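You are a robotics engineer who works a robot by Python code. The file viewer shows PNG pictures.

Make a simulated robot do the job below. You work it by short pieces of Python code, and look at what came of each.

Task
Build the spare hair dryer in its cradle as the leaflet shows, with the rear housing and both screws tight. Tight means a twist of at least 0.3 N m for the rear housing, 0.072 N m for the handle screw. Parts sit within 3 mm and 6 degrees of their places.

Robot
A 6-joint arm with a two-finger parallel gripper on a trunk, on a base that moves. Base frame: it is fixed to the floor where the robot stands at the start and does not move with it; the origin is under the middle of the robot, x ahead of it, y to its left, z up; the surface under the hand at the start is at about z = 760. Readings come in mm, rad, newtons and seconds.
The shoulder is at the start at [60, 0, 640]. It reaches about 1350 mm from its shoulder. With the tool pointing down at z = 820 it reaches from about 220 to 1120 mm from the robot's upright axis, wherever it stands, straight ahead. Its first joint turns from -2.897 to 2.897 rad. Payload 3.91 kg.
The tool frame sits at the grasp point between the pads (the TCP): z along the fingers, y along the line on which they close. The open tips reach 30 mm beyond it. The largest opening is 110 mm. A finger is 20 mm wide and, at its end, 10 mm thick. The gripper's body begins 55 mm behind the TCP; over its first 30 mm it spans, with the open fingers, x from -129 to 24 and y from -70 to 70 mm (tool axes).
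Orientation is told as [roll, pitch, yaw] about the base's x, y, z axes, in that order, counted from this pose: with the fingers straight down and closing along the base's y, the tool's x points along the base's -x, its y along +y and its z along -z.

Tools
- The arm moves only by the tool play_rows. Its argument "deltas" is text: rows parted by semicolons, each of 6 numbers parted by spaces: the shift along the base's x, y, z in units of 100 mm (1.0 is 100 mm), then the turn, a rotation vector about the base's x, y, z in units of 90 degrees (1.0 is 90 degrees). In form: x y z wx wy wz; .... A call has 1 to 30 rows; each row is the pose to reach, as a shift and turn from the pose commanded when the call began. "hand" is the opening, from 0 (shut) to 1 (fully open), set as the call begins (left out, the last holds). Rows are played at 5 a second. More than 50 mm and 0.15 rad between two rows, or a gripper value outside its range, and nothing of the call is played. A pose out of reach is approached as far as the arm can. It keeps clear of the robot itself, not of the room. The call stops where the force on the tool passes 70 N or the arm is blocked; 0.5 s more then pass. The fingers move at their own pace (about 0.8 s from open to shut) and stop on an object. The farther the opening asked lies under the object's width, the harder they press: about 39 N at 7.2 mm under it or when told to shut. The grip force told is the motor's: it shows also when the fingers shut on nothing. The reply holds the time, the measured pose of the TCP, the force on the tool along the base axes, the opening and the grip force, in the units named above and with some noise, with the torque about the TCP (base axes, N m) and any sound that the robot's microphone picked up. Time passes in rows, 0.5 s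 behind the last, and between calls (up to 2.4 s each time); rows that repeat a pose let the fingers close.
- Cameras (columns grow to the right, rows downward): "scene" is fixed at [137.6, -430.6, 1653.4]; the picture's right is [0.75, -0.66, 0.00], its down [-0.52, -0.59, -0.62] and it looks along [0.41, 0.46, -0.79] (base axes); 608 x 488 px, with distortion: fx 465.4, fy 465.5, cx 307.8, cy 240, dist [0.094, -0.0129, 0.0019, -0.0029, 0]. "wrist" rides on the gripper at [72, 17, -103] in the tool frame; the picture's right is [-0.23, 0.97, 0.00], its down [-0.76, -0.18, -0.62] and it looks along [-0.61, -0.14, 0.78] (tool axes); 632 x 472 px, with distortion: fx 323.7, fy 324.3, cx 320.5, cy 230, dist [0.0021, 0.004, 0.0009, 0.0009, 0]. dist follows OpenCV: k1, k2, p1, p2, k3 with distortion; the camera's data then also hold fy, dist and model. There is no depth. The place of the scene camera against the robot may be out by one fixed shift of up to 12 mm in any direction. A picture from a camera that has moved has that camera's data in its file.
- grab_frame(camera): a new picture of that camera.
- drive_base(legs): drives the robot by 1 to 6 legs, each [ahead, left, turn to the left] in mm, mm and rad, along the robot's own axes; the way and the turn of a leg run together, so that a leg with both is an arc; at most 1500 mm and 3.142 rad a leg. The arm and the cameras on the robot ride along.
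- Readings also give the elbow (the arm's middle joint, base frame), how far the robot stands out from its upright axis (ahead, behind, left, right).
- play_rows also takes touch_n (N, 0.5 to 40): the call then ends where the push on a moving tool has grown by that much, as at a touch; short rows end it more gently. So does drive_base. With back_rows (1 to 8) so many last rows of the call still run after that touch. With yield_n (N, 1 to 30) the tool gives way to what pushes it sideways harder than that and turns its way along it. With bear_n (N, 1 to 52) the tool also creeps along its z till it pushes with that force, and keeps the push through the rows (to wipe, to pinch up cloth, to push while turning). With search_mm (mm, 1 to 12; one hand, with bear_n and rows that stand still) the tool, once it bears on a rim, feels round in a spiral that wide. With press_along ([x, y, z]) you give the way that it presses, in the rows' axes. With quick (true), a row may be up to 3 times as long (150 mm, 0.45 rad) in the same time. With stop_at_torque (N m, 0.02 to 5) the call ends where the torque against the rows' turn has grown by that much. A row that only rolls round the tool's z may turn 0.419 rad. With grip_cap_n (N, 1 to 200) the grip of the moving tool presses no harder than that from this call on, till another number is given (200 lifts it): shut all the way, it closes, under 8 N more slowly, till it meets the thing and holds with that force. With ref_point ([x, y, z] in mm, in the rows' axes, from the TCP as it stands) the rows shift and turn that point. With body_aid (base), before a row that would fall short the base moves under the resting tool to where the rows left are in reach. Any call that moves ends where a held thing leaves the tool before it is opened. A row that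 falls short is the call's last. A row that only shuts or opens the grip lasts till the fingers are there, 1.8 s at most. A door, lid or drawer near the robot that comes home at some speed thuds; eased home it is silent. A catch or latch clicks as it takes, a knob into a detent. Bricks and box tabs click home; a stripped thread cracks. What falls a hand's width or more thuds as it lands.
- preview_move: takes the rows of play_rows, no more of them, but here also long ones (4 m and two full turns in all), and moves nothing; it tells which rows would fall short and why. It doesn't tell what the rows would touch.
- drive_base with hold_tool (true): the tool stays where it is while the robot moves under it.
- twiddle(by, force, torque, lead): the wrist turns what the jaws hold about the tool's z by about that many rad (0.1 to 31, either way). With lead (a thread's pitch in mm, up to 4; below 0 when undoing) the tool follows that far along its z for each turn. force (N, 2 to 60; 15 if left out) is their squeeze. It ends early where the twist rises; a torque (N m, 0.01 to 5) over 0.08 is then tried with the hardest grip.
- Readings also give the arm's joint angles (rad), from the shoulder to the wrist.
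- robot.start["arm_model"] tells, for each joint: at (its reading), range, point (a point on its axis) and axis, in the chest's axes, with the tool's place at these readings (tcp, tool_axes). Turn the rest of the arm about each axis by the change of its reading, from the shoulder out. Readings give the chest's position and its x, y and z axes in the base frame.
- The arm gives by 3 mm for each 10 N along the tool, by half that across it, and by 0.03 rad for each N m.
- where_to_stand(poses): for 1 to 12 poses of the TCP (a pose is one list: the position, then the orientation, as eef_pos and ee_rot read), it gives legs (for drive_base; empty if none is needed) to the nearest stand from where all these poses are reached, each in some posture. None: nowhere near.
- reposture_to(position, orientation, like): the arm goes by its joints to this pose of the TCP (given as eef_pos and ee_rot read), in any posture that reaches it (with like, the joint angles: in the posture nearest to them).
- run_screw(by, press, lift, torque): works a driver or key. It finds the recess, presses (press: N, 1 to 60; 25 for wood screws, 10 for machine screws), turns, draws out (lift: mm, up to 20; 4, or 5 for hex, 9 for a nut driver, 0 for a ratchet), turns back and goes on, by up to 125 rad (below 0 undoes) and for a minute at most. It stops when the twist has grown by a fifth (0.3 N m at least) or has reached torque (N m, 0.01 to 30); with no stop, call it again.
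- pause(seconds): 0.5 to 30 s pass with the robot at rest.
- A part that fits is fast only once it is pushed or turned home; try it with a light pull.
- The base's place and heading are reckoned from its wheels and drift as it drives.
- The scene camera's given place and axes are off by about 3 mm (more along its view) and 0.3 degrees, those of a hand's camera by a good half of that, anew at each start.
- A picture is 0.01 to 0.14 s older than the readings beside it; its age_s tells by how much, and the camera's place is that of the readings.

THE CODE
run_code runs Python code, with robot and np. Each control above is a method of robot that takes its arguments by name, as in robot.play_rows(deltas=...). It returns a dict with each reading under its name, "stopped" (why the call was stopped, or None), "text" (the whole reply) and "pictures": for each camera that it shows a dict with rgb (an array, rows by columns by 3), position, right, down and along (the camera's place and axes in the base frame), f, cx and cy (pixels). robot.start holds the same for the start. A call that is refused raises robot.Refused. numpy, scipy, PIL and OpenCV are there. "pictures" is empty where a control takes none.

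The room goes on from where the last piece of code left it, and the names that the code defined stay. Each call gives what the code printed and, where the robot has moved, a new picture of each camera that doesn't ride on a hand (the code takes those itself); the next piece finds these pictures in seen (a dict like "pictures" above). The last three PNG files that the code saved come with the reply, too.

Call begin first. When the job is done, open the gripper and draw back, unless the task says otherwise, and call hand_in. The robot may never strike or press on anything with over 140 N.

Request:
begin()

```text
The code runs in /workdir/runs/start0.
time_s: 0.0
eef_pos: [408.2, 431.4, 1031.8]
ee_rot: [-0.001, 0.001, 0.001]
wrist_force: [-0.3, 0.6, -0.5]
torque: [-0.01, 0.0, 0.04]
grip_width: 110.1
gripper_force: 0.1
joint angles: [-0.892, -0.073, 0.0, 1.721, 0.0, 1.494, 0.892]
elbow: [64.1, 3.0, 1234.0]
robot x, y, heading: [0.5, -1.8, -0.001]
stands out: [539.0, 305.0, 501.0, 305.0]
chest position: [62.6, 0.7, 639.0]
chest axes: [[1.0, 0.0, -0.002], [0.0, 1.0, -0.0013], [0.002, 0.0013, 1.0]]
at 0 s; pictures: scene
```

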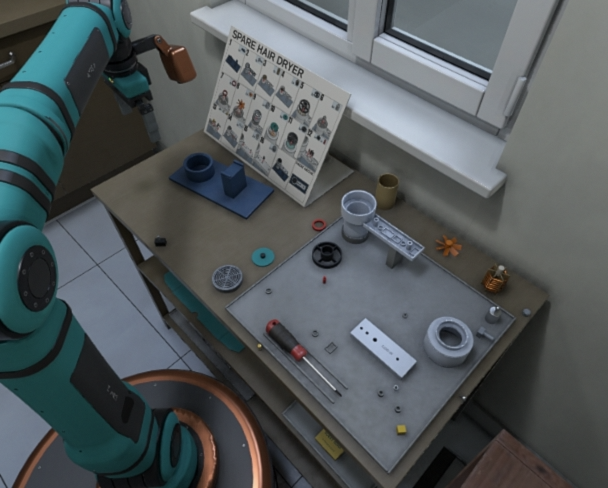

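```python
import cv2, json
from PIL import Image
print(robot.start.keys())
print(robot.start['arm_model'])
print({k:v for k,v in robot.start['pictures']['scene'].items() if k!='rgb'})
r=robot.grab_frame(camera='wrist')
print(r.keys())
print({k:v for k,v in r['pictures']['wrist'].items() if k!='rgb'})
def save(img,name,s=2,crop=None):
    if crop is not None:
        x0,y0,x1,y1=crop; img=img[y0:y1,x0:x1]
    im=cv2.resize(img,None,fx=s,fy=s,interpolation=cv2.INTER_CUBIC)
    Image.fromarray(im).save(name)
save(r['pictures']['wrist']['rgb'],'w.png',2)
save(robot.start['pictures']['scene']['rgb'],'s.png',3,(130,10,570,488))
```

```text
dict_keys(['stopped', 'text', 'time_s', 'eef_pos', 'ee_rot', 'wrist_force', 'torque', 'grip_width', 'gripper_force', 'joint angles', 'elbow', 'robot x, y, heading', 'stands out', 'chest position', 'chest axes', 'pictures', 'arm_model'])
{'at': [-0.89204, -0.07313, 0.0, 1.72037, -0.0007, 1.49348, 0.89204], 'range': [[-2.86234, 2.86234], [-1.46608, 2.05949], [0.0, 0.0], [0.03491, 2.56563], [-2.86234, 2.86234], [-2.00713, 2.00713], [-3.00197, 3.00197]], 'point': [[-1.0, -0.7, -149.4], [-1.3, -0.9, 0.6], [-9.8, -11.2, 178.0], [-0.8, 0.5, 595.2], [111.0, 139.1, 628.4], [344.0, 427.9, 600.9], [344.2, 428.0, 530.9]], 'axis': [[0.002, 0.0013, -1.0], [-0.7784, 0.6278, -0.0007], [0.0, 0.0, 0.0], [-0.7784, 0.6278, -0.0007], [0.6261, 0.7762, -0.074], [-0.7784, 0.6278, -0.0015], [0.0033, 0.0017, -1.0]], 'slides': [False, False, False, False, False, False, False], 'tcp': [344.6, 428.3, 395.9], 'tool_axes': [[-1.0, -0.0002, -0.0033], [-0.0002, 1.0, 0.0017], [0.0033, 0.0017, -1.0]]}
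{'position': array([ 137.6, -430.6, 1653.4]), 'right': array([ 0.7519, -0.6593,  0.    ]), 'down': array([-0.5185, -0.5913, -0.6177]), 'along': array([ 0.4073,  0.4644, -0.7864]), 'f': 465.4, 'cx': 307.8, 'cy': 240.0, 'fy': 465.5, 'dist': array([ 0.094 , -0.0129,  0.0019, -0.0029,  0.    ]), 'model': 'radial', 'age_s': 0.036}
dict_keys(['stopped', 'text', 'taken', 'pictures'])
{'position': array([ 335.9,  447.7, 1133.9]), 'right': array([ 0.2273,  0.9738, -0.002 ]), 'down': array([ 0.7625, -0.1767,  0.6223]), 'along': array([ 0.6056, -0.1429, -0.7828]), 'f': 323.7, 'cx': 320.5, 'cy': 230.0, 'fy': 324.3, 'dist': array([0.0021, 0.004 , 0.0009, 0.0009, 0.    ]), 'model': 'radial', 'age_s': 0.042}
at 0 s; pictures: w.png, s.png
```

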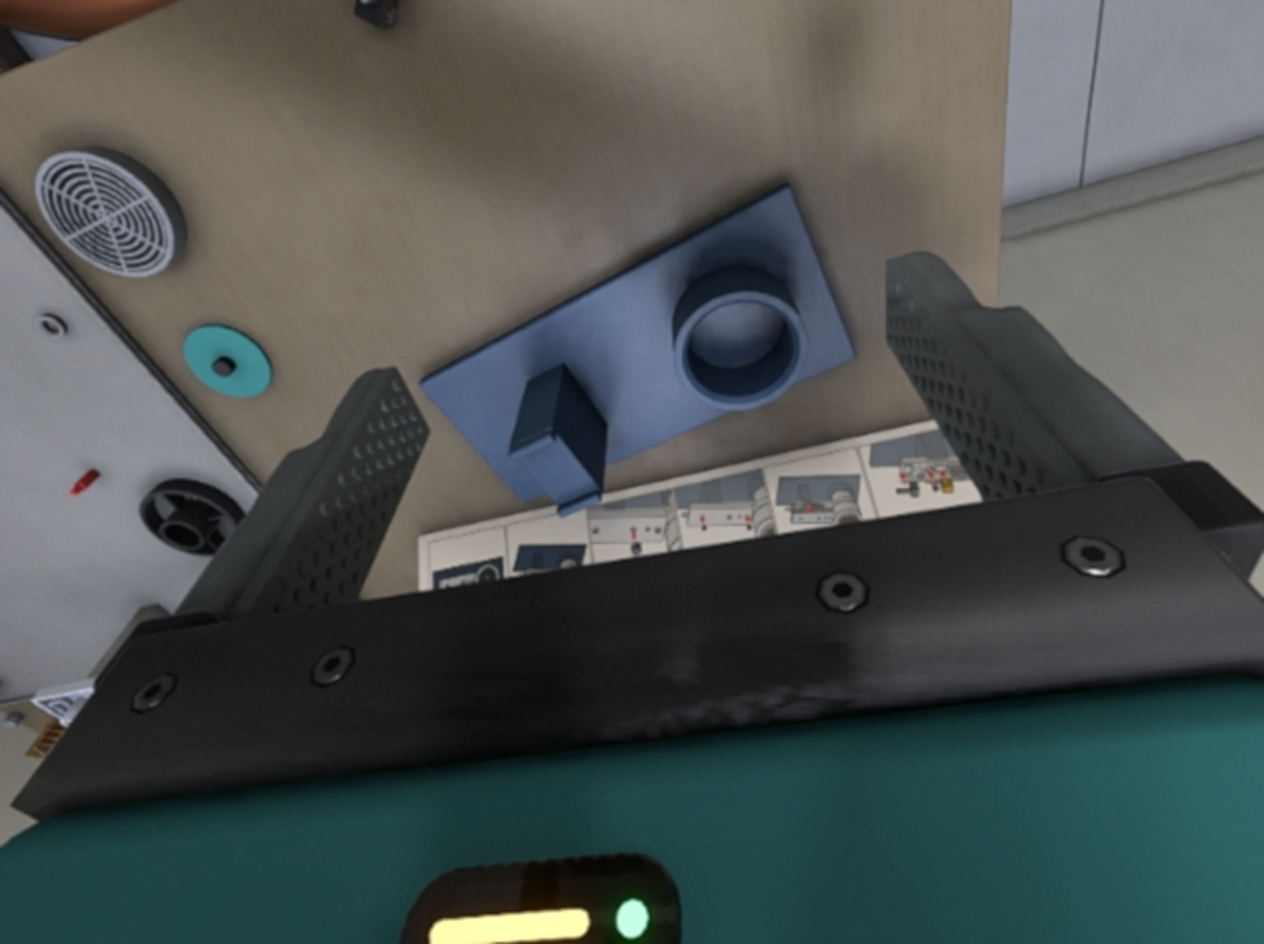

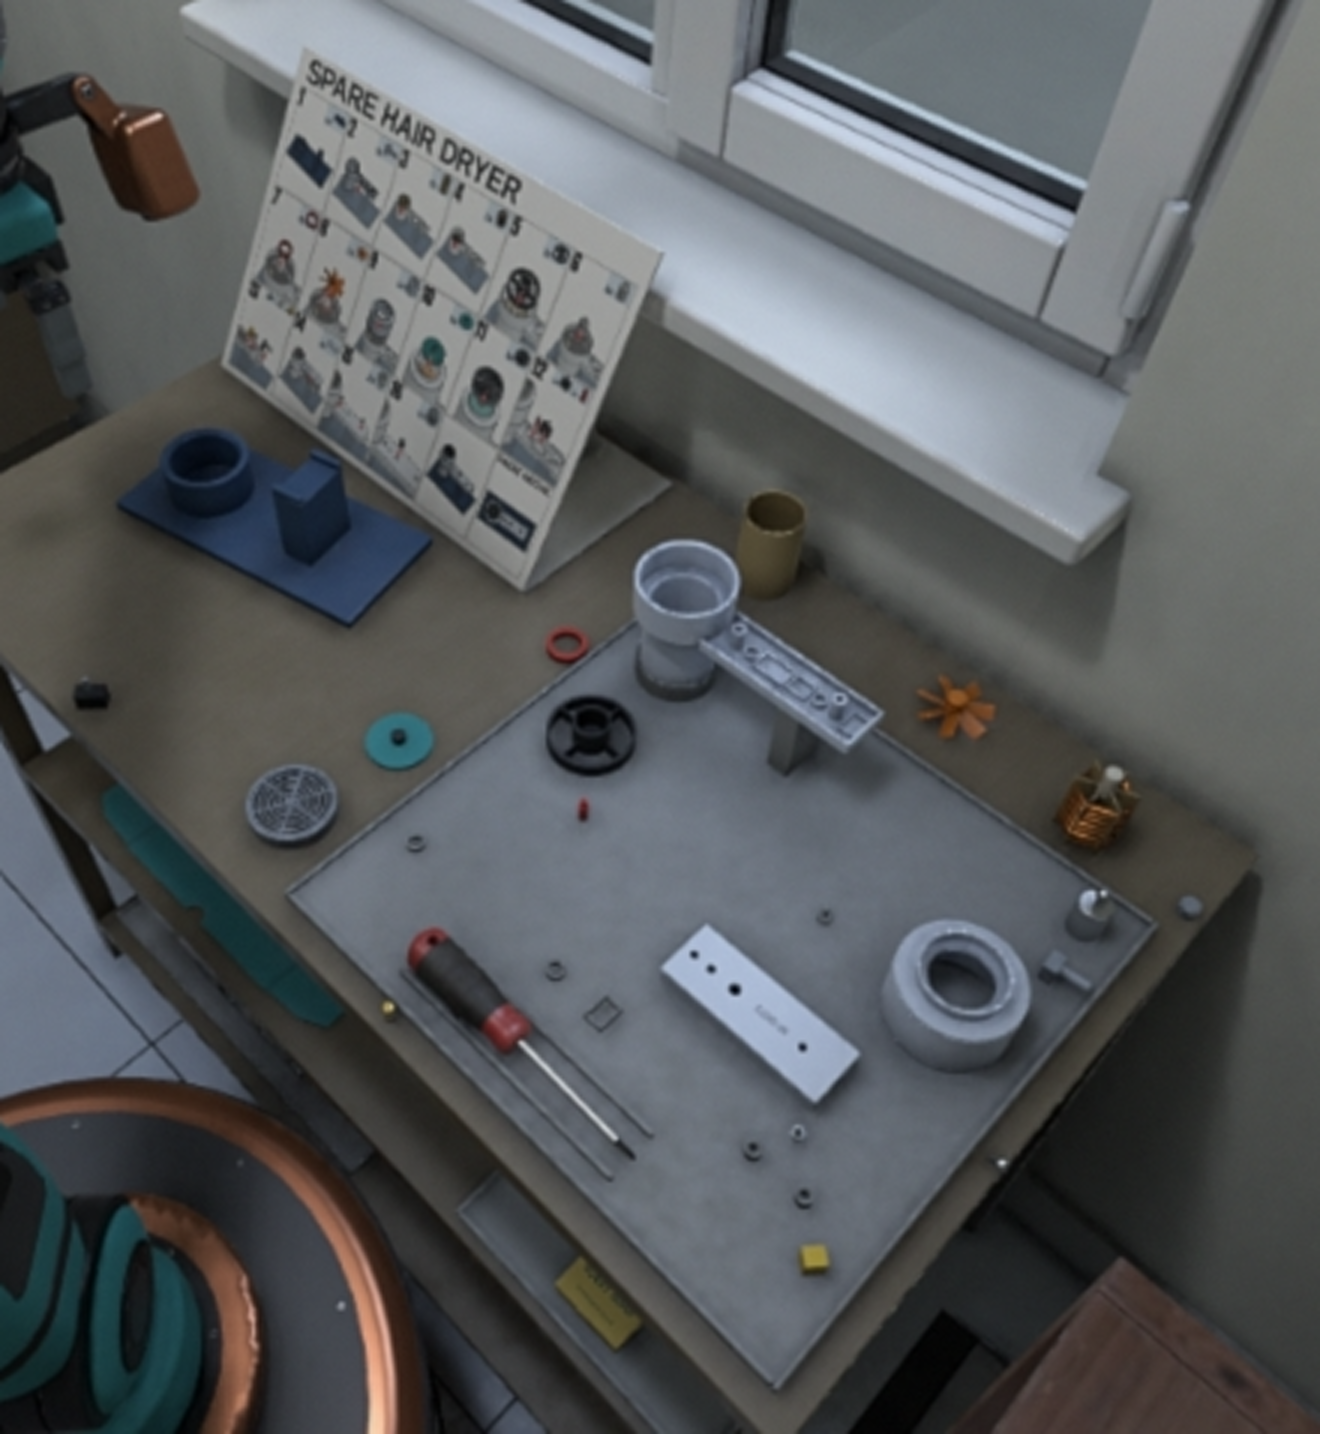

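```python
import numpy as np, cv2, time
from scipy.spatial.transform import Rotation as Rot
R0=np.diag([-1.,1,-1])
def Rof(e): return Rot.from_euler('xyz',e).as_matrix()@R0
def eul(R): return Rot.from_matrix(R@R0.T).as_euler('xyz')
def Kof(c): return np.array([[c['f'],0,c['cx']],[0,c.get('fy',c['f']),c['cy']],[0,0,1.]])
def Rc(c): return np.array([c['right'],c['down'],c['along']],float)
def ray(c,u,v):
    p=cv2.undistortPoints(np.array([[[u,v]]],float),Kof(c),np.array(c['dist'],float))[0,0]
    d=Rc(c).T@np.array([p[0],p[1],1.]); return np.array(c['position'],float),d/np.linalg.norm(d)
def onz(c,u,v,z):
    o,d=ray(c,u,v); return o+d*(z-o[2])/d[2]
def proj(c,P):
    P=np.atleast_2d(np.array(P,float)); Q=(P-np.array(c['position']))@Rc(c).T
    uv,_=cv2.projectPoints(Q,np.zeros(3),np.zeros(3),Kof(c),np.array(c['dist'],float)); return uv[:,0,:]
def tri(obs):
    A=np.zeros((3,3));b=np.zeros(3)
    for c,u,v in obs:
        o,d=ray(c,u,v);M=np.eye(3)-np.outer(d,d);A+=M;b+=M@o
    P=np.linalg.solve(A,b)
    return P,[np.round(proj(c,P)[0]-[u,v],1) for c,u,v in obs]
S0=robot.start['pictures']['scene']; W0=r['pictures']['wrist']
def sp(x,y): return (130+(x+.5)/3-.5,10+(y+.5)/3-.5)
np.set_printoptions(precision=1,suppress=True,linewidth=160)
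for n,(x,y,z) in dict(leafBL=(223,368,760),leafBR=(524,588,760),cr1=(119,505,765),cr2=(350,622,765),cr3=(431,541,765),ring=(567,645,762),disc=(398,740,762),grille=(292,803,770),blk=(92,695,765),tray1=(290,890,765),tray2=(778,1385,765),tray3=(1155,927,765),hous=(675,680,762),tube=(768,580,760),fan=(957,708,770),heater=(1095,830,760),motor=(1088,925,765),rear=(955,1020,762),cover=(760,1012,770),yel=(815,1260,770),tabcorner=(1255,855,760),tabc2=(765,1430,760),mount=(590,737,765),sd_h=(430,945,775),sd_t=(633,1157,775)).items():
    print(n,onz(S0,*sp(x,y),z))
print(tri([(S0,*sp(119,505)),(W0,788/2,186/2)]))
print(tri([(S0,*sp(350,622)),(W0,421/2,382/2)]))
print(tri([(S0,*sp(398,736)),(W0,223/2,366/2)]))
print(tri([(S0,*sp(524,588)),(W0,419/2,536/2)]))
```

```text
leafBL [636.8 602.2 760. ]
leafBR [668.1 187.9 760. ]
cr1 [458.5 497.4 765. ]
cr2 [530.  251.5 765. ]
cr3 [640.1 280.7 765. ]
ring [651.9 114.5 762. ]
disc [486.  129.8 762. ]
grille [387.2 130.8 770. ]
blk [329.8 323.9 765. ]
tray1 [344.2  73.  765. ]
tray2 [ 370.6 -377.2  765. ]
tray3 [ 787.6 -352.4  765. ]
hous [693.2  28.7 762. ]
tube [833.2  55.5 760. ]
fan [ 835.8 -142.4  770. ]
heater [ 828.4 -277.7  760. ]
motor [ 753.8 -321.5  765. ]
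rear [ 627.2 -305.5  762. ]
cover [ 528.  -217.6  770. ]
yel [ 435.9 -347.1  770. ]
tabcorner [ 896.8 -364.7  760. ]
tabc2 [ 349.6 -387.3  760. ]
mount [600.3  30.5 765. ]
sd_h [389.5 -33.2 775. ]
sd_t [ 394.1 -232.6  775. ]
(array([458.1, 502.3, 759.7]), [array([-0.6,  0.5]), array([0.2, 2.1])])
(array([527.6, 251.5, 763.6]), [array([-0.7,  0.8]), array([0.7, 2. ])])
(array([485.4, 130.9, 764.4]), [array([-0.5,  0.6]), array([0.6, 1.4])])
(array([664. , 185.4, 761.2]), [array([-0.5,  1. ]), array([0.6, 1.7])])
at 0 s; pictures: none, as the robot has not moved
```

```python
class St: pass
G=St()
G.p=np.array(robot.start['eef_pos'],float); G.R=Rof(robot.start['ee_rot']); G.last=robot.start
G.R=Rof([0,0,0])
def show(r,tag=''):
    print(tag,'t%.0f'%r['time_s'],'p',np.array(r['eef_pos']),'e',[round(x,3) for x in r['ee_rot']],'F',np.array(r['wrist_force']),'T',r['torque'],'w',r['grip_width'],'gf',r['gripper_force'],'stop:',r['stopped'])
    ex=[l for l in r['text'].split('\n') if not any(l.startswith(k) for k in ('time_s','eef_pos','ee_rot','wrist_force','torque:','grip_width','gripper_force','joint angles','elbow','robot x','stands out','chest'))]
    if ex: print('   ',' | '.join(ex))
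def rowtxt(poses,p0=None,Rr=None):
    p0=G.p if p0 is None else p0; Rr=G.R if Rr is None else Rr
    return '; '.join(' '.join('%.5f'%x for x in list((p-p0)/100)+list(Rot.from_matrix(R@Rr.T).as_rotvec()/(np.pi/2))) for p,R in poses)
def interp(p0,Ra,p1,Rb,step=40,astep=0.13):
    rv=Rot.from_matrix(Rb@Ra.T).as_rotvec()
    n=max(1,int(np.ceil(max(np.linalg.norm(p1-p0)/step,np.linalg.norm(rv)/astep))))
    return [(p0+(p1-p0)*k/n,Rot.from_rotvec(rv*k/n).as_matrix()@Ra) for k in range(1,n+1)]
def sync(r):
    G.p=np.array(r['eef_pos'],float);G.R=Rof(r['ee_rot']);G.last=r
def play(poses,quiet=False,**kw):
    for i in range(0,len(poses),30):
        ch=poses[i:i+30]
        r=robot.play_rows(deltas=rowtxt(ch),**kw);G.last=r
        if r['stopped'] or 'bear_n' in kw or 'yield_n' in kw:
            sync(r)
            if r['stopped']: break
        else: G.p,G.R=ch[-1][0].copy(),ch[-1][1].copy()
    if not quiet or r['stopped']: show(r)
    return r
def go(p=None,R=None,step=40,astep=0.13,hold=0,**kw):
    p=G.p.copy() if p is None else np.array(p,float); R=G.R.copy() if R is None else (Rof(R) if len(np.shape(R))==1 else R)
    ps=interp(G.p,G.R,p,R,step,astep); ps+= [ps[-1]]*hold
    return play(ps,**kw)
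def wr():
    return robot.grab_frame(camera='wrist')['pictures']['wrist']
def sc():
    return robot.grab_frame(camera='scene')['pictures']['scene']
# leaflet top estimate: plane through bottom edge, assume rectangle
BL=np.array([634,600,760.]);BR=np.array([665,186,760.])
e=(BR-BL)/np.linalg.norm(BR-BL)
for (x,y),B in (((305,48),BL),((661,256),BR)):
    o,d=ray(S0,*sp(x,y)); t=(B-o)@e/(d@e); print(o+t*d)
print(robot.preview_move(deltas=rowtxt([(np.array([450,400,1000.]),Rof([0,-0.75,0]))]))['text'])
```

```text
[ 785.9  611.4 1022. ]
[ 816.6  197.4 1017.3]
every row is in reach
at 0 s; pictures: scene
```

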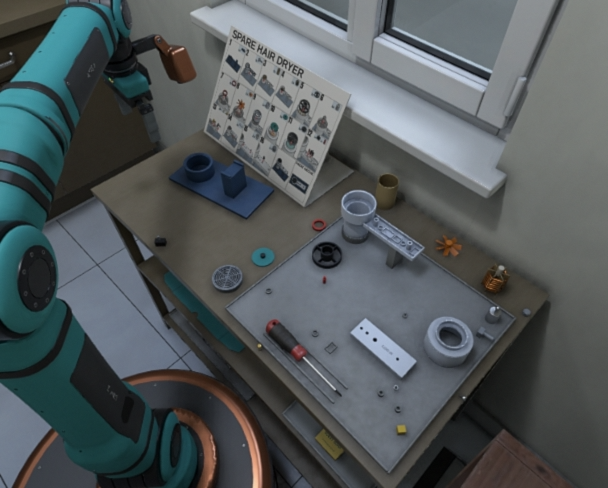

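```python
r=go([560,385,1020],[0,-0.75,0.07],hold=2)
c=wr()
save(np.rot90(c['rgb'],2).copy(),'w.png',2)
LV=[c]
```

```text
t3 p [ 562.3  383.6 1023.3] e [0.0, -0.746, 0.073] F [-0.5  0.2  0. ] T [-0.01, 0.02, -0.03] w 110.1 gf 0.0 stop: None
    mean force: [0.46, 0.16, 0.07] | joints allow a turn about the tool's z of: [1.92, -4.014]
at 3 s; pictures: scene, w.png
```

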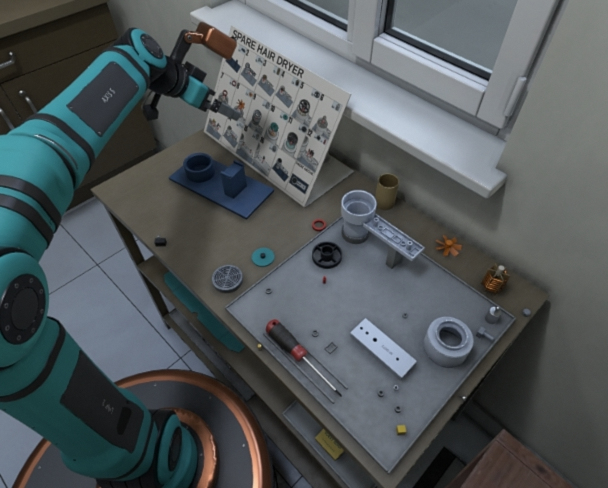

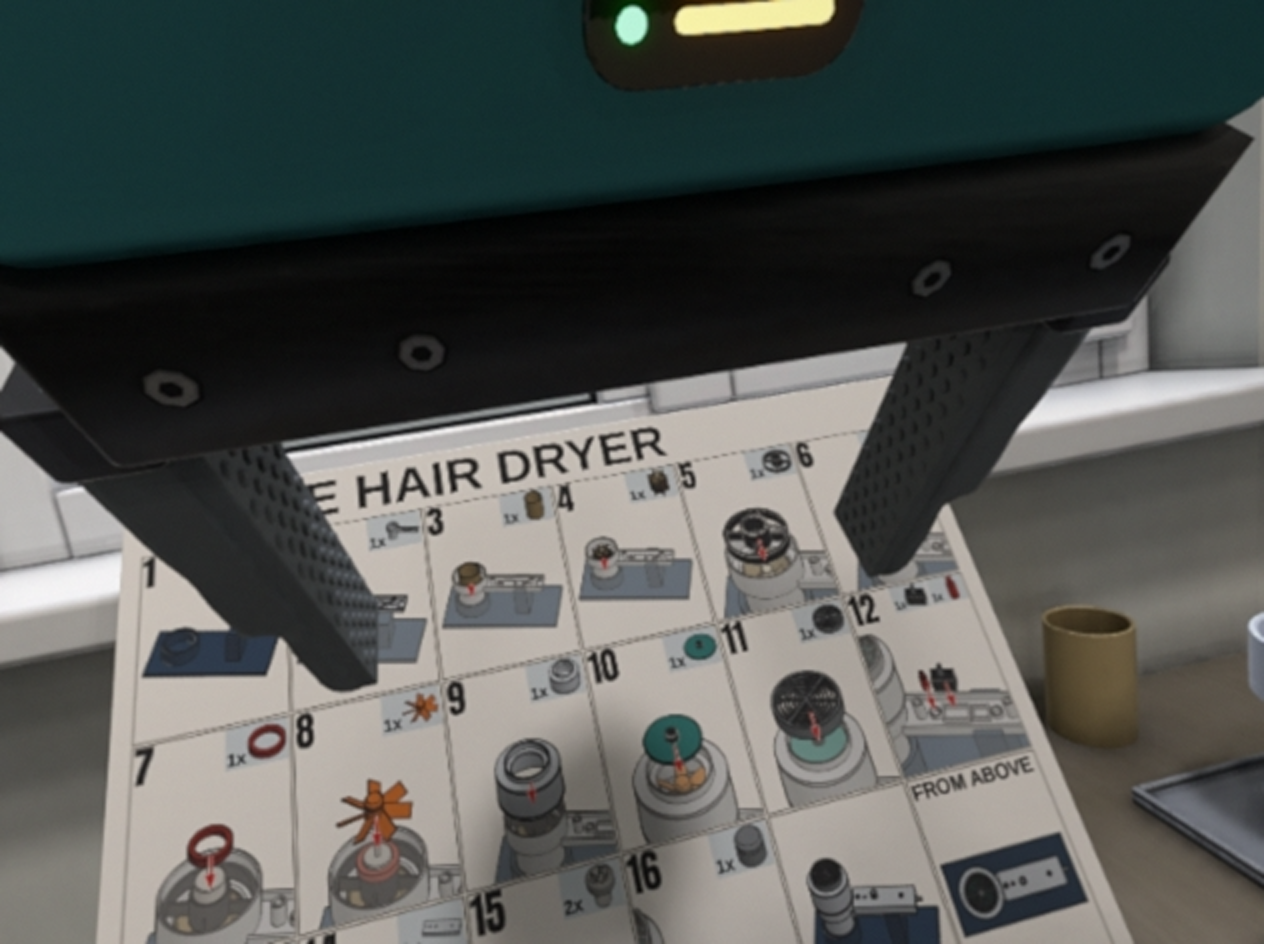

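```python
TL=np.array([785.9,611.4,1022.]);TR=np.array([816.6,197.4,1017.3])
up=((TL+TR)-(BL+BR))/2; up-=e*(up@e); LH=np.linalg.norm(up); up/=LH; nn=np.cross(e,up); print(LH,up,nn)
LE=e.copy()
def wavg(n=4):
    cs=[wr() for i in range(n)]
    c=dict(cs[-1]); c['rgb']=np.mean([x['rgb'].astype(np.float32) for x in cs],0).round().astype(np.uint8)
    for k in ('position','right','down','along'): c[k]=np.mean([x[k] for x in cs],0)
    return c
def rect(c,O,ex,ey,w,h,s):
    # image of plane patch: O top-left, ex right, ey down, size w,h mm, s px/mm
    xs,ys=np.meshgrid(np.arange(int(w*s))/s,np.arange(int(h*s))/s)
    P=np.array(O)+xs[...,None]*np.array(ex)+ys[...,None]*np.array(ey)
    Q=(P-np.array(c['position']))@Rc(c).T
    x=Q[...,0]/Q[...,2];y=Q[...,1]/Q[...,2];k1,k2,p1,p2,k3=c['dist'];r2=x*x+y*y;f=1+k1*r2+k2*r2*r2
    xd=x*f+2*p1*x*y+p2*(r2+2*x*x);yd=y*f+p1*(r2+2*y*y)+2*p2*x*y
    return cv2.remap(c['rgb'],(xd*c['f']+c['cx']).astype(np.float32),(yd*c['fy']+c['cy']).astype(np.float32),cv2.INTER_CUBIC)
CAM=np.array([72,17,-103.])
def leaf(a,b,dist=195,pitch=-0.62):
    R=Rof([0,pitch,0.07]); tgt=BL+LE*a+up*b
    d=R@np.array([-0.33,-0.06,0.94]); d/=np.linalg.norm(d)
    cam=tgt+d*dist/(d@nn)
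    p=cam-R@CAM
    tip=p+R@np.array([-10,0,30]); print('tip',tip,'clear',(tip-BL)@nn)
    return p,R
def leafshot(a,b,name,**k):
    p,R=leaf(a,b,**k); go(p,R,hold=2,quiet=True); c=wavg(); LV.append(c)
    im=rect(c,BL+LE*(a-80)+up*(b+55),LE,-up,160,110,8)
    Image.fromarray(im).save(name)
leafshot(72,222,'a.png');leafshot(207,222,'b.png');leafshot(342,222,'c.png')
```

```text
300.9587075213794 [0.5 0.  0.9] [-0.9 -0.1  0.5]
tip [ 735.7  530.3 1003.6] clear 40.17994112878113
tip [ 745.7  395.6 1003.6] clear 40.179941128781
tip [ 755.8  261.  1003.6] clear 40.179941128781074
at 7 s; pictures: scene, a.png, b.png, c.png
```

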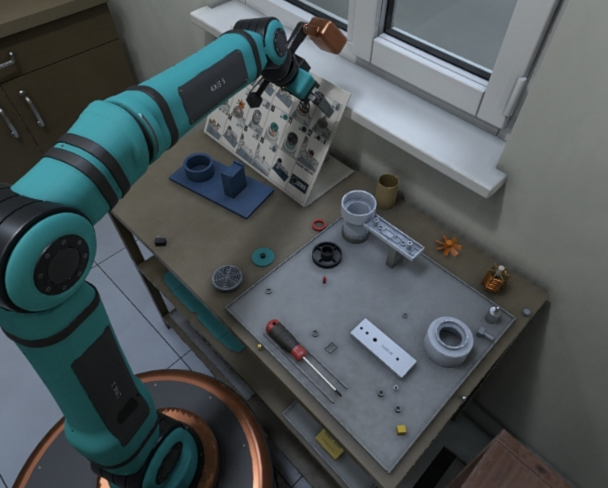

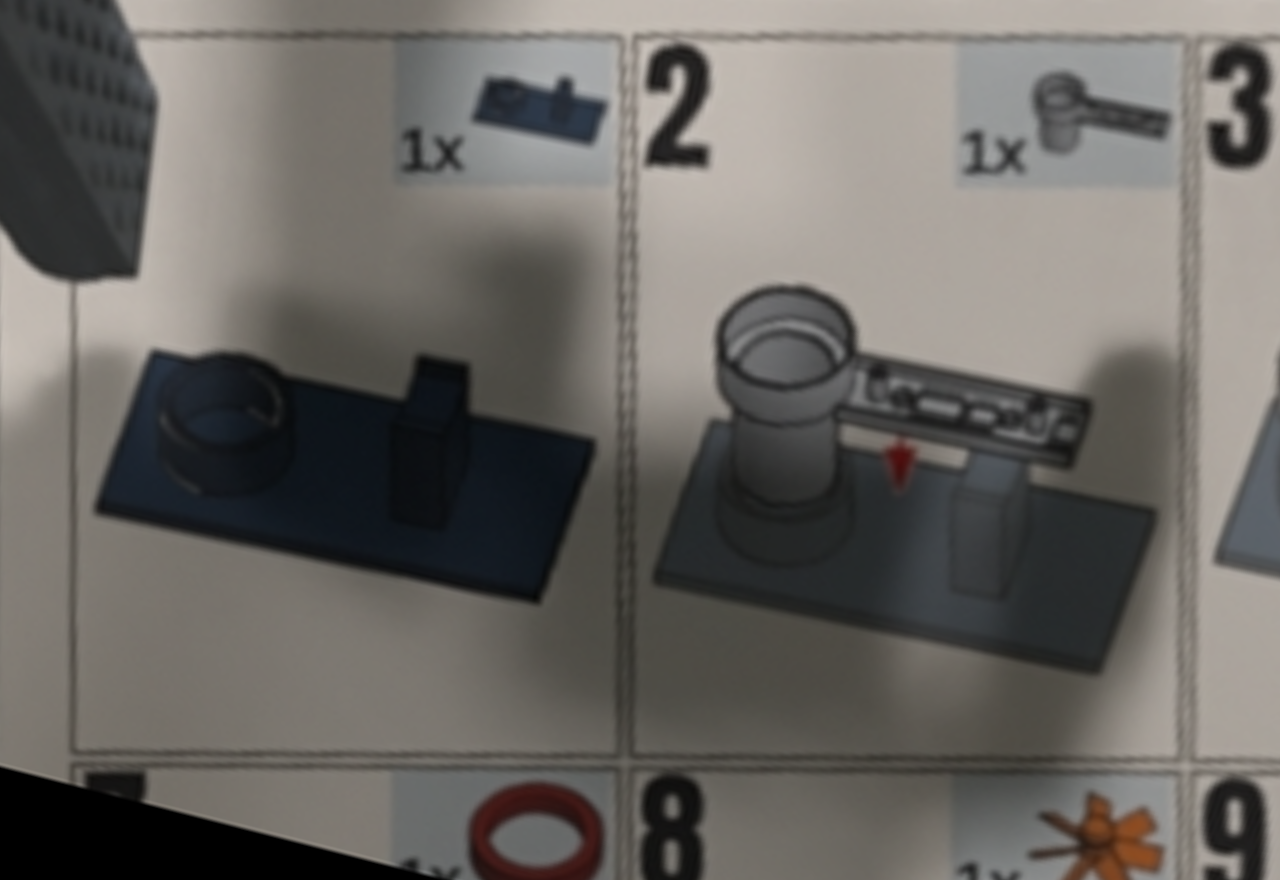

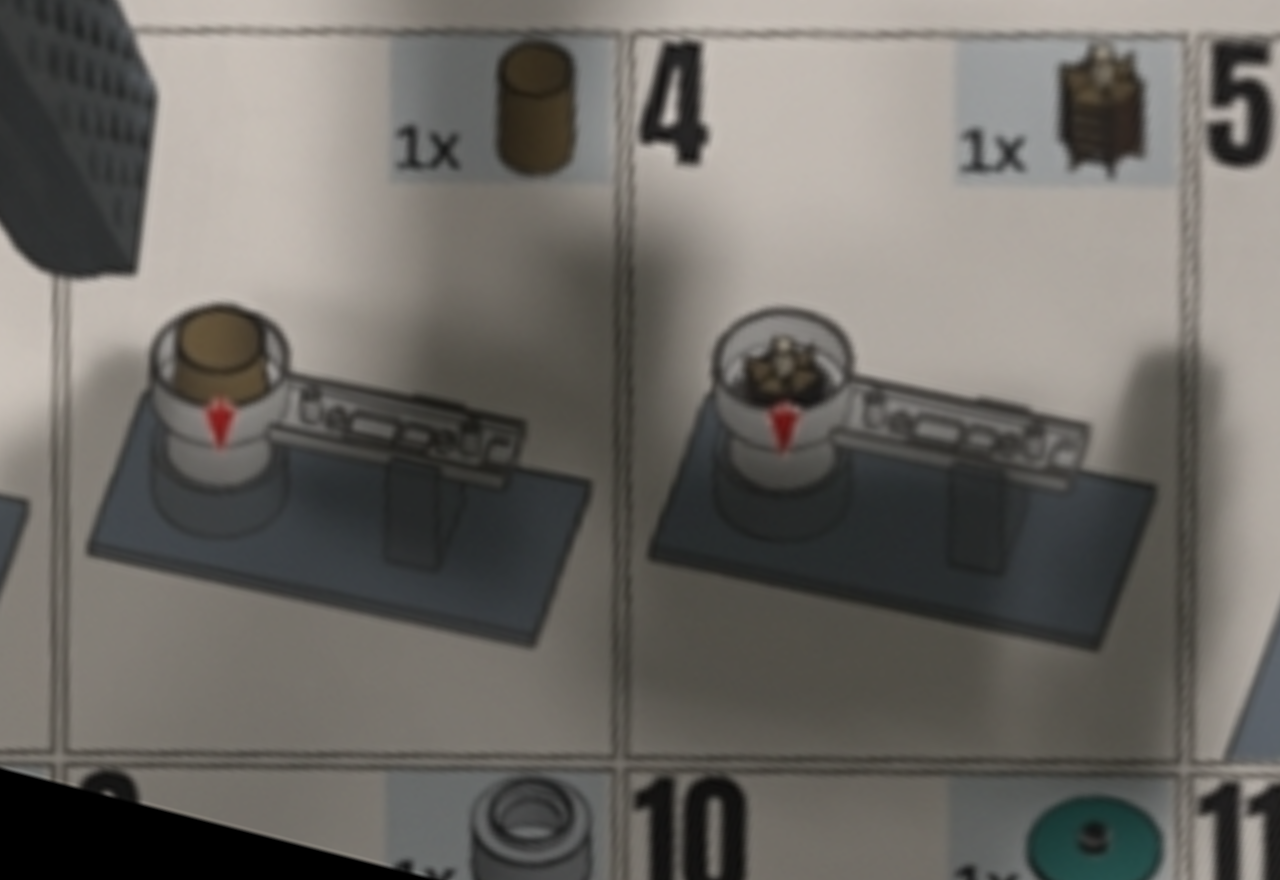

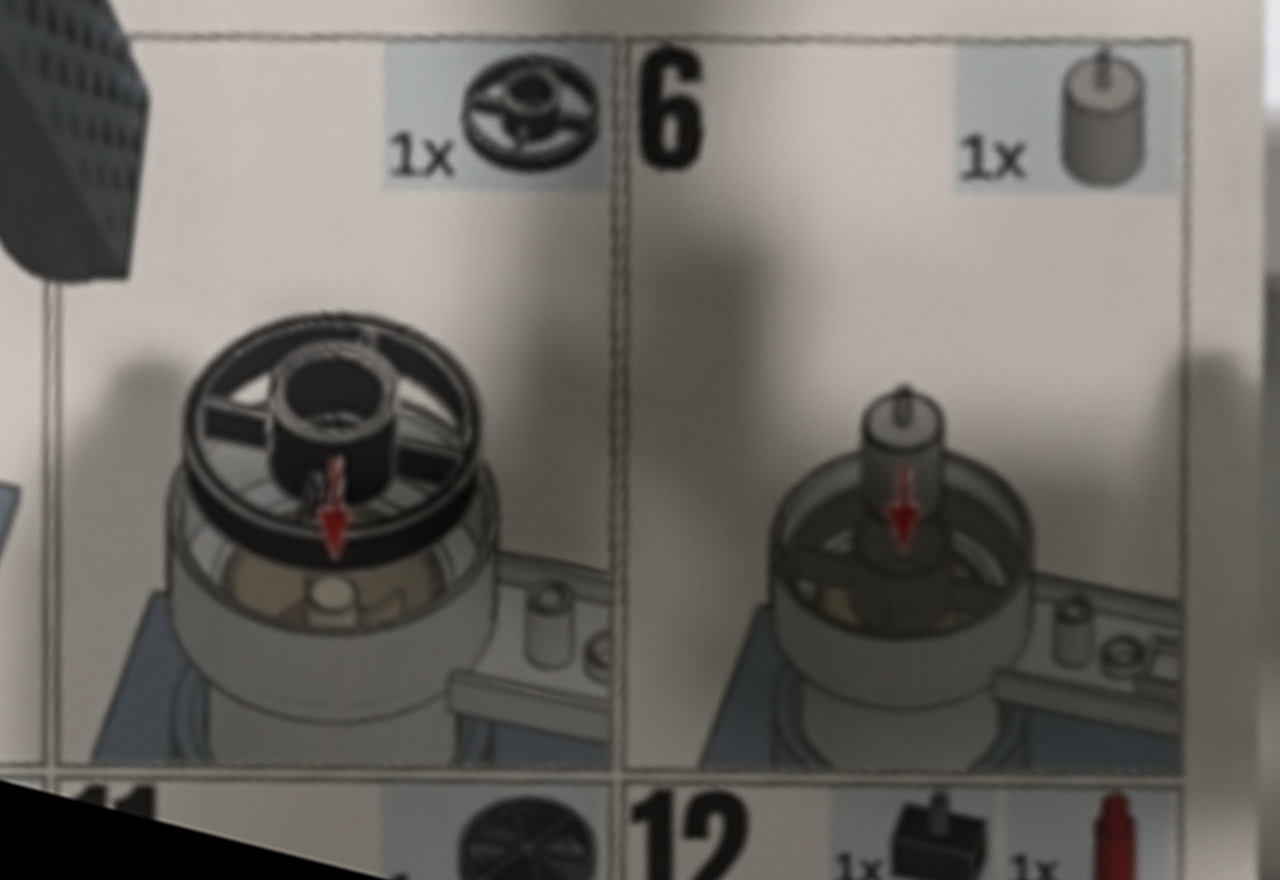

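```python
leafshot(345,134,'a.png',dist=185);leafshot(209,134,'b.png',dist=185);leafshot(72,134,'c.png',dist=185)
```

```text
tip [719.9 254.7 921.9] clear 30.179941128781124
tip [709.8 390.3 921.9] clear 30.17994112878106
tip [699.5 526.9 921.9] clear 30.179941128781195
at 11 s; pictures: scene, a.png, b.png, c.png
```

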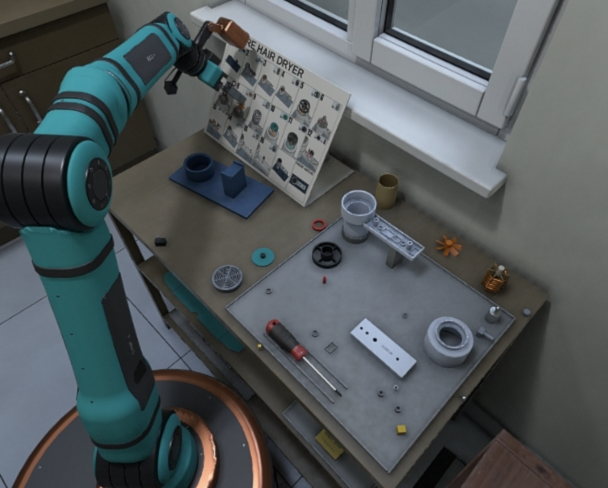

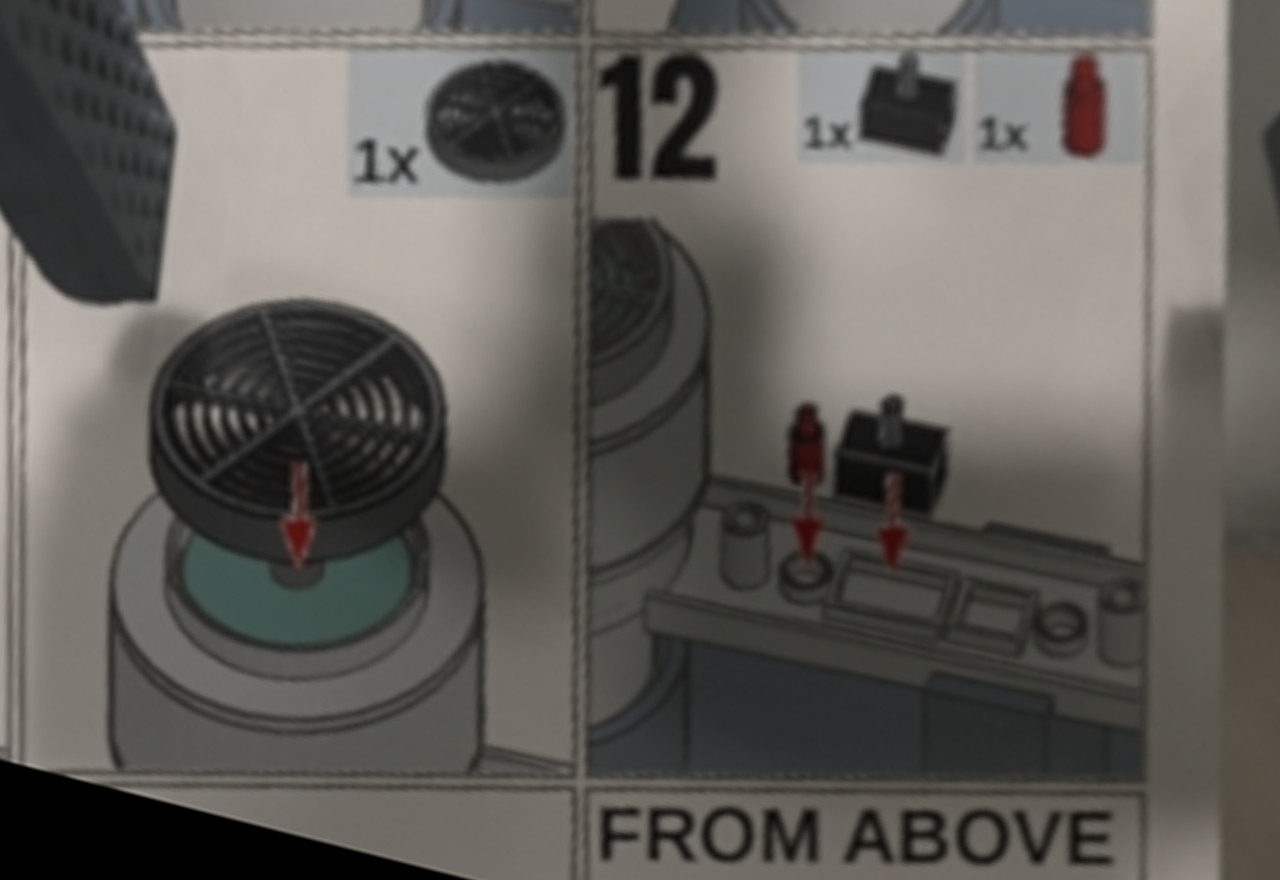

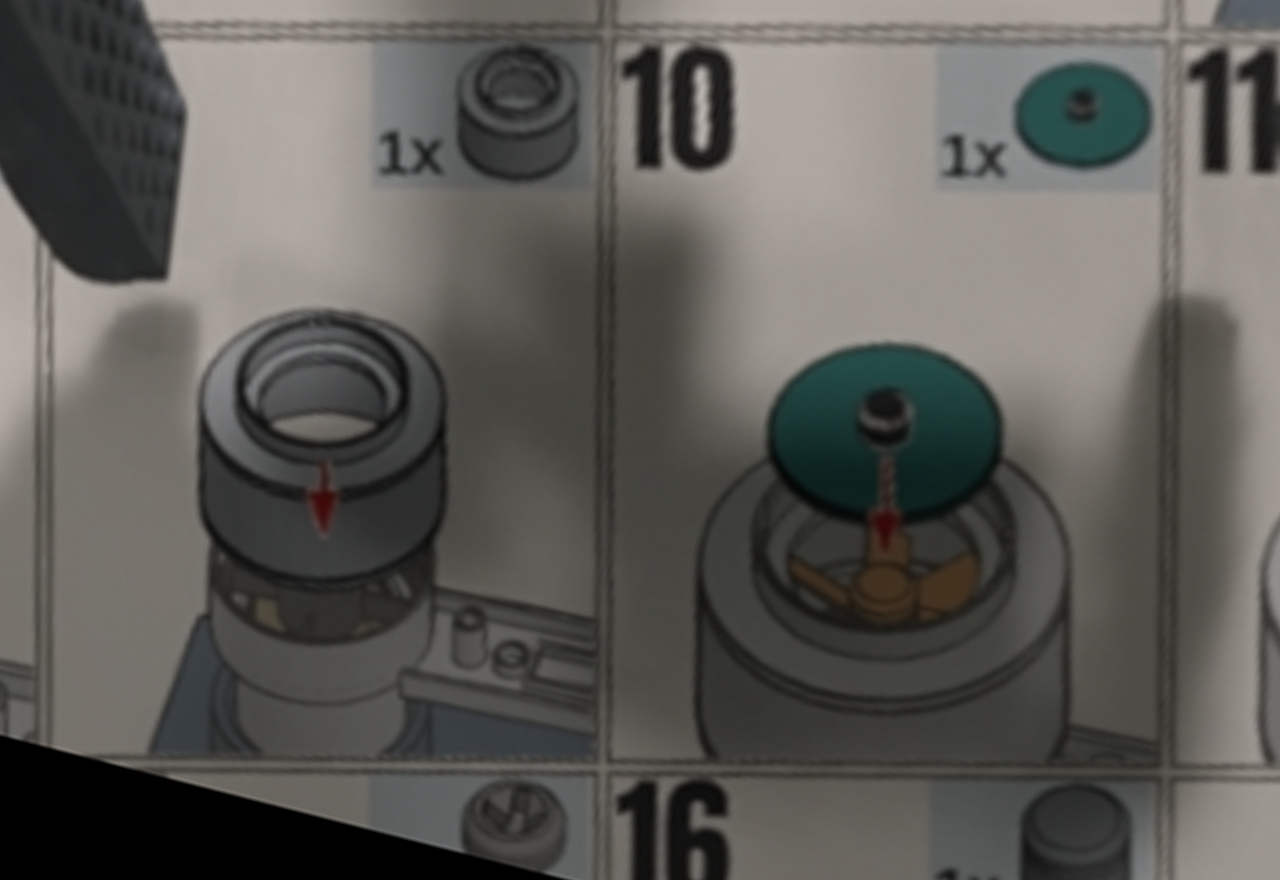

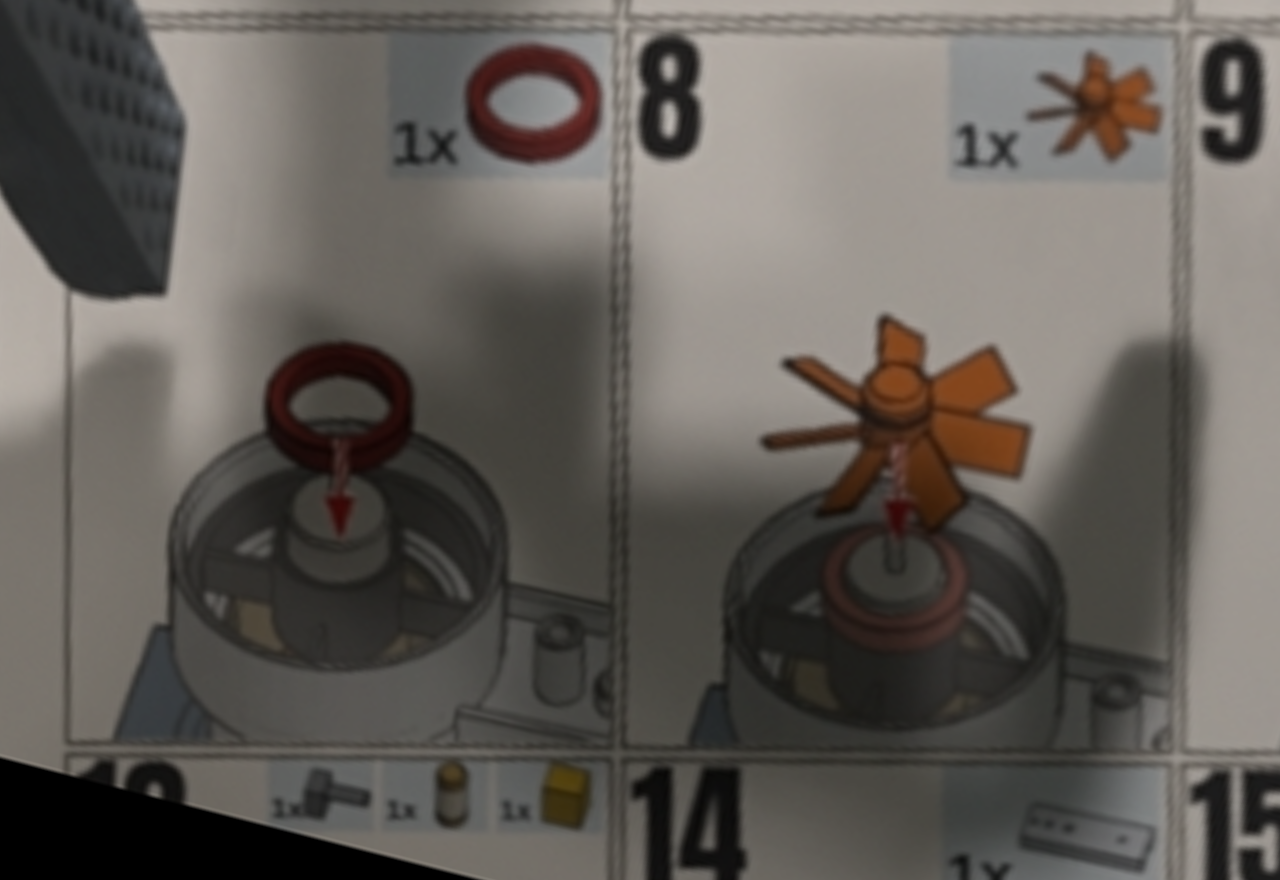

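```python
leafshot(72,46,'a.png',dist=175,pitch=-0.45);leafshot(209,46,'b.png',dist=175,pitch=-0.45);leafshot(345,46,'c.png',dist=175,pitch=-0.45)
```

```text
tip [666.5 524.1 843.2] clear 18.938035254723925
tip [676.8 387.5 843.2] clear 18.938035254723793
tip [686.9 251.9 843.2] clear 18.938035254723857
at 15 s; pictures: scene, a.png, b.png, c.png
```

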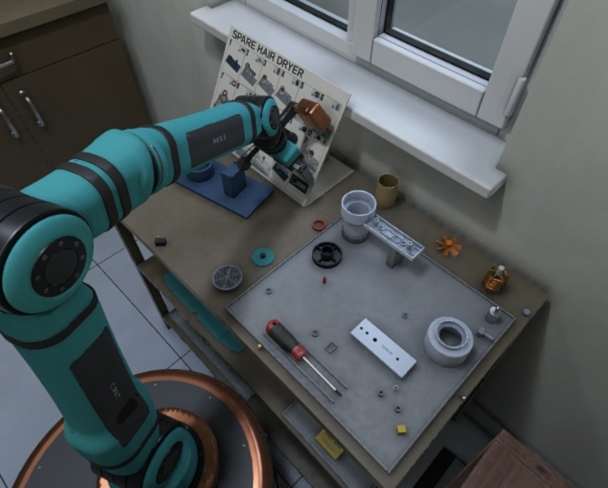

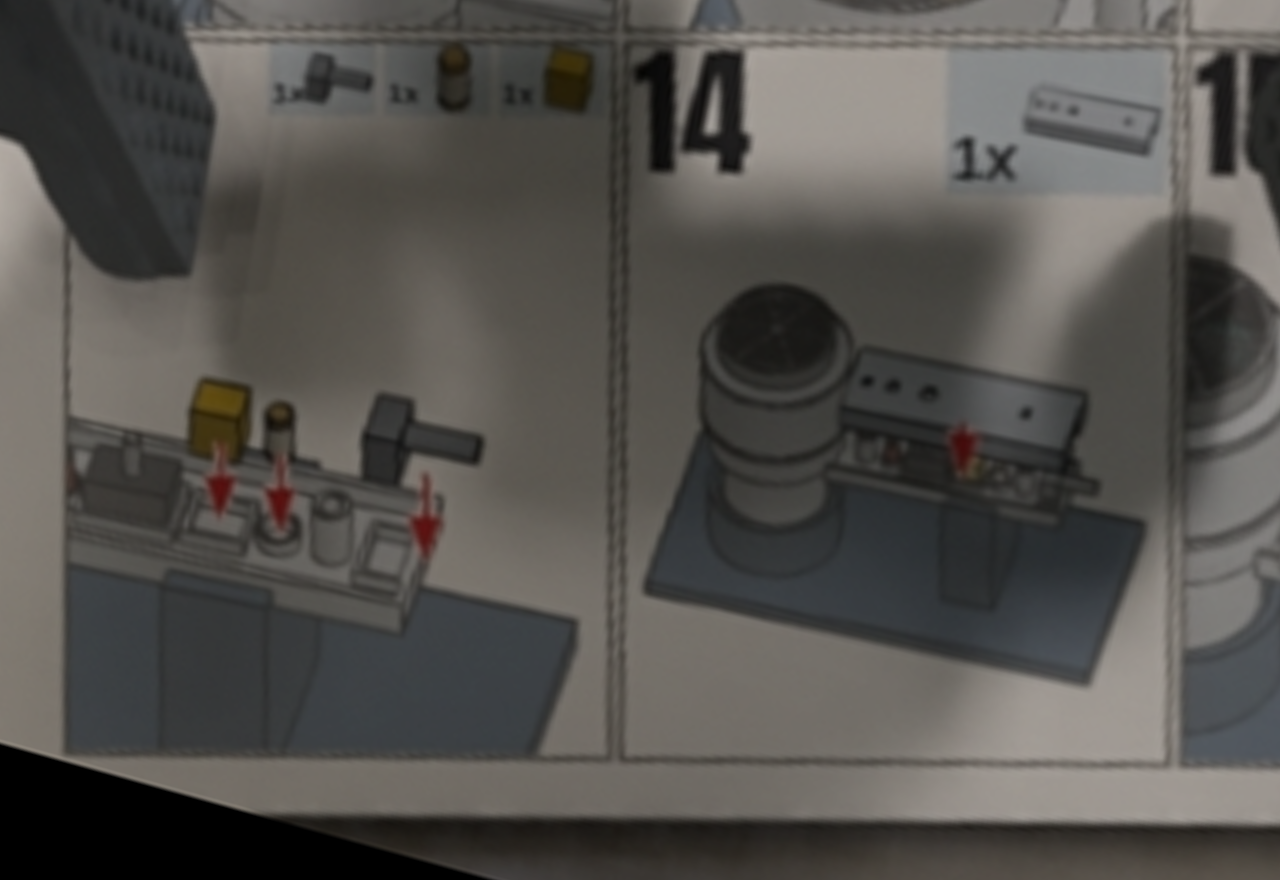

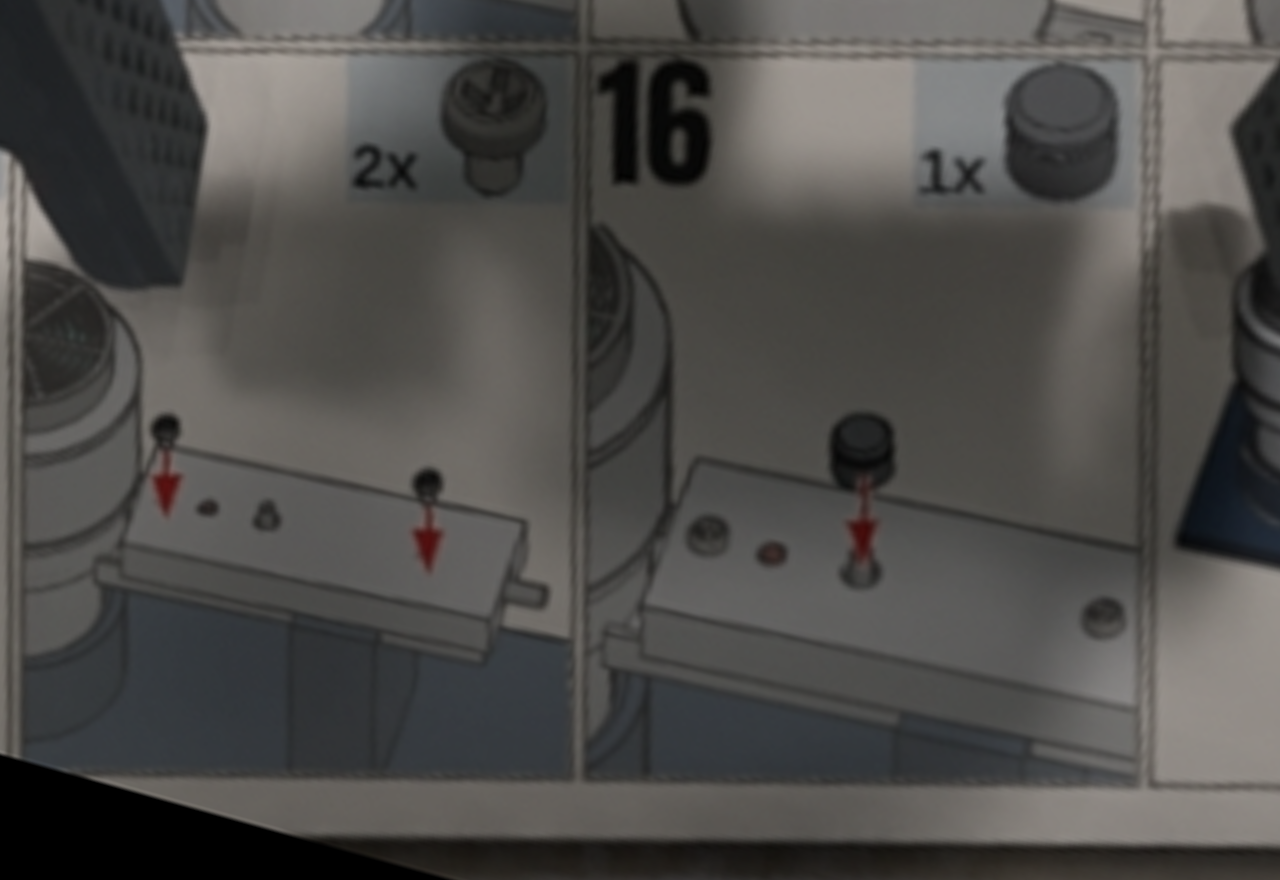

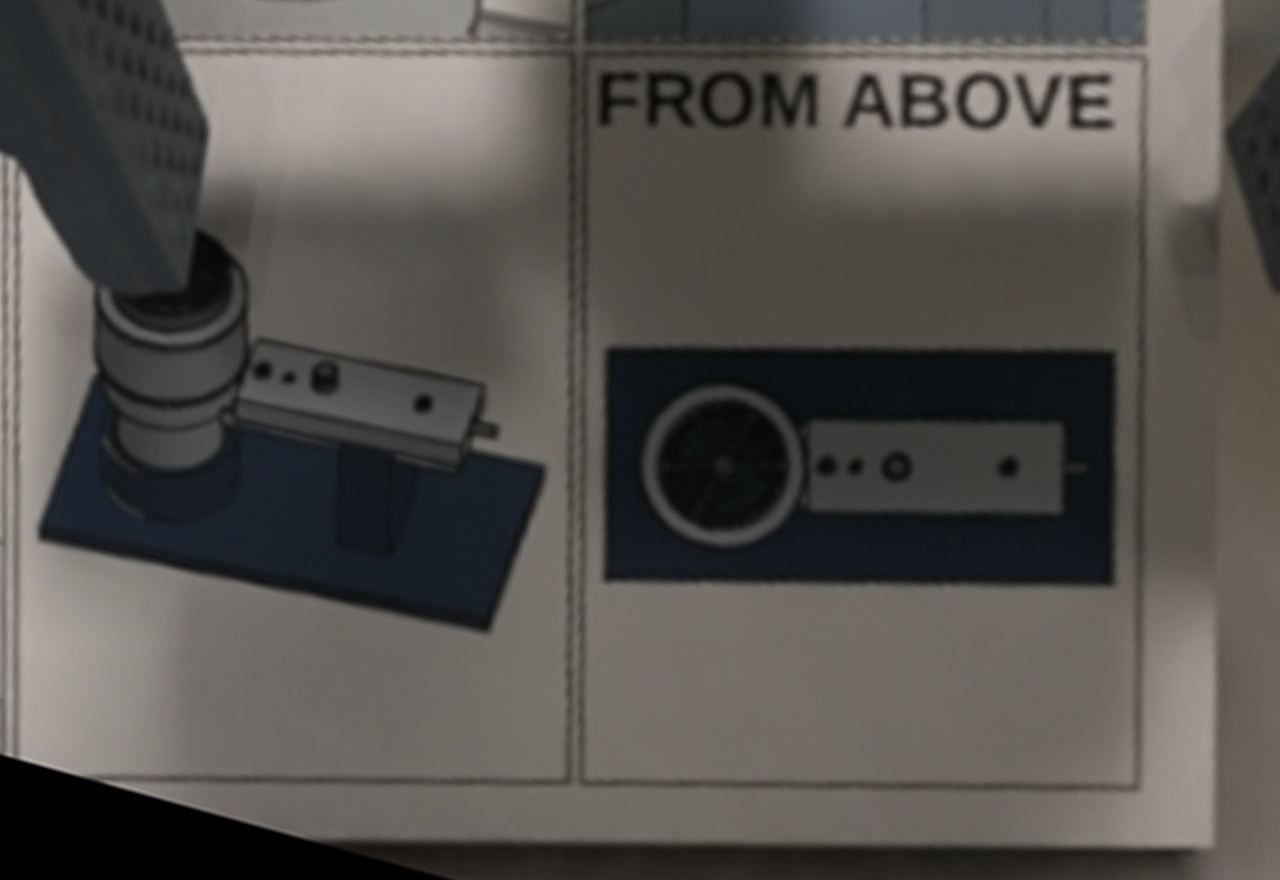

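```python
go(G.p+[-80,0,100],quiet=True)
V={}
def shot(name,p=None,R=None,n=4,s=2,fn=None):
    if p is not None: go(p,R,hold=2,quiet=True)
    c=wavg(n);V[name]=c
    if fn: save(c['rgb'][:320],fn,s)
    return c
shot('a1',[450,400,930],[0,0,0],fn='a.png')
shot('a2',[380,130,900],[0,0,0],fn='b.png')
shot('a3',[620,20,960],[0,0,0],fn='c.png')
show(G.last)
```

```text
t23 p [620.1  18.7 962.3] e [-0.002, 0.001, -0.001] F [ 0.4 -0.1  0.1] T [0.0, -0.01, 0.01] w 110.1 gf 0.1 stop: None
    mean force: [0.87, -0.58, 0.89] | joints allow a turn about the tool's z of: [2.967, -2.967]
at 23 s; pictures: scene, a.png, b.png, c.png
```

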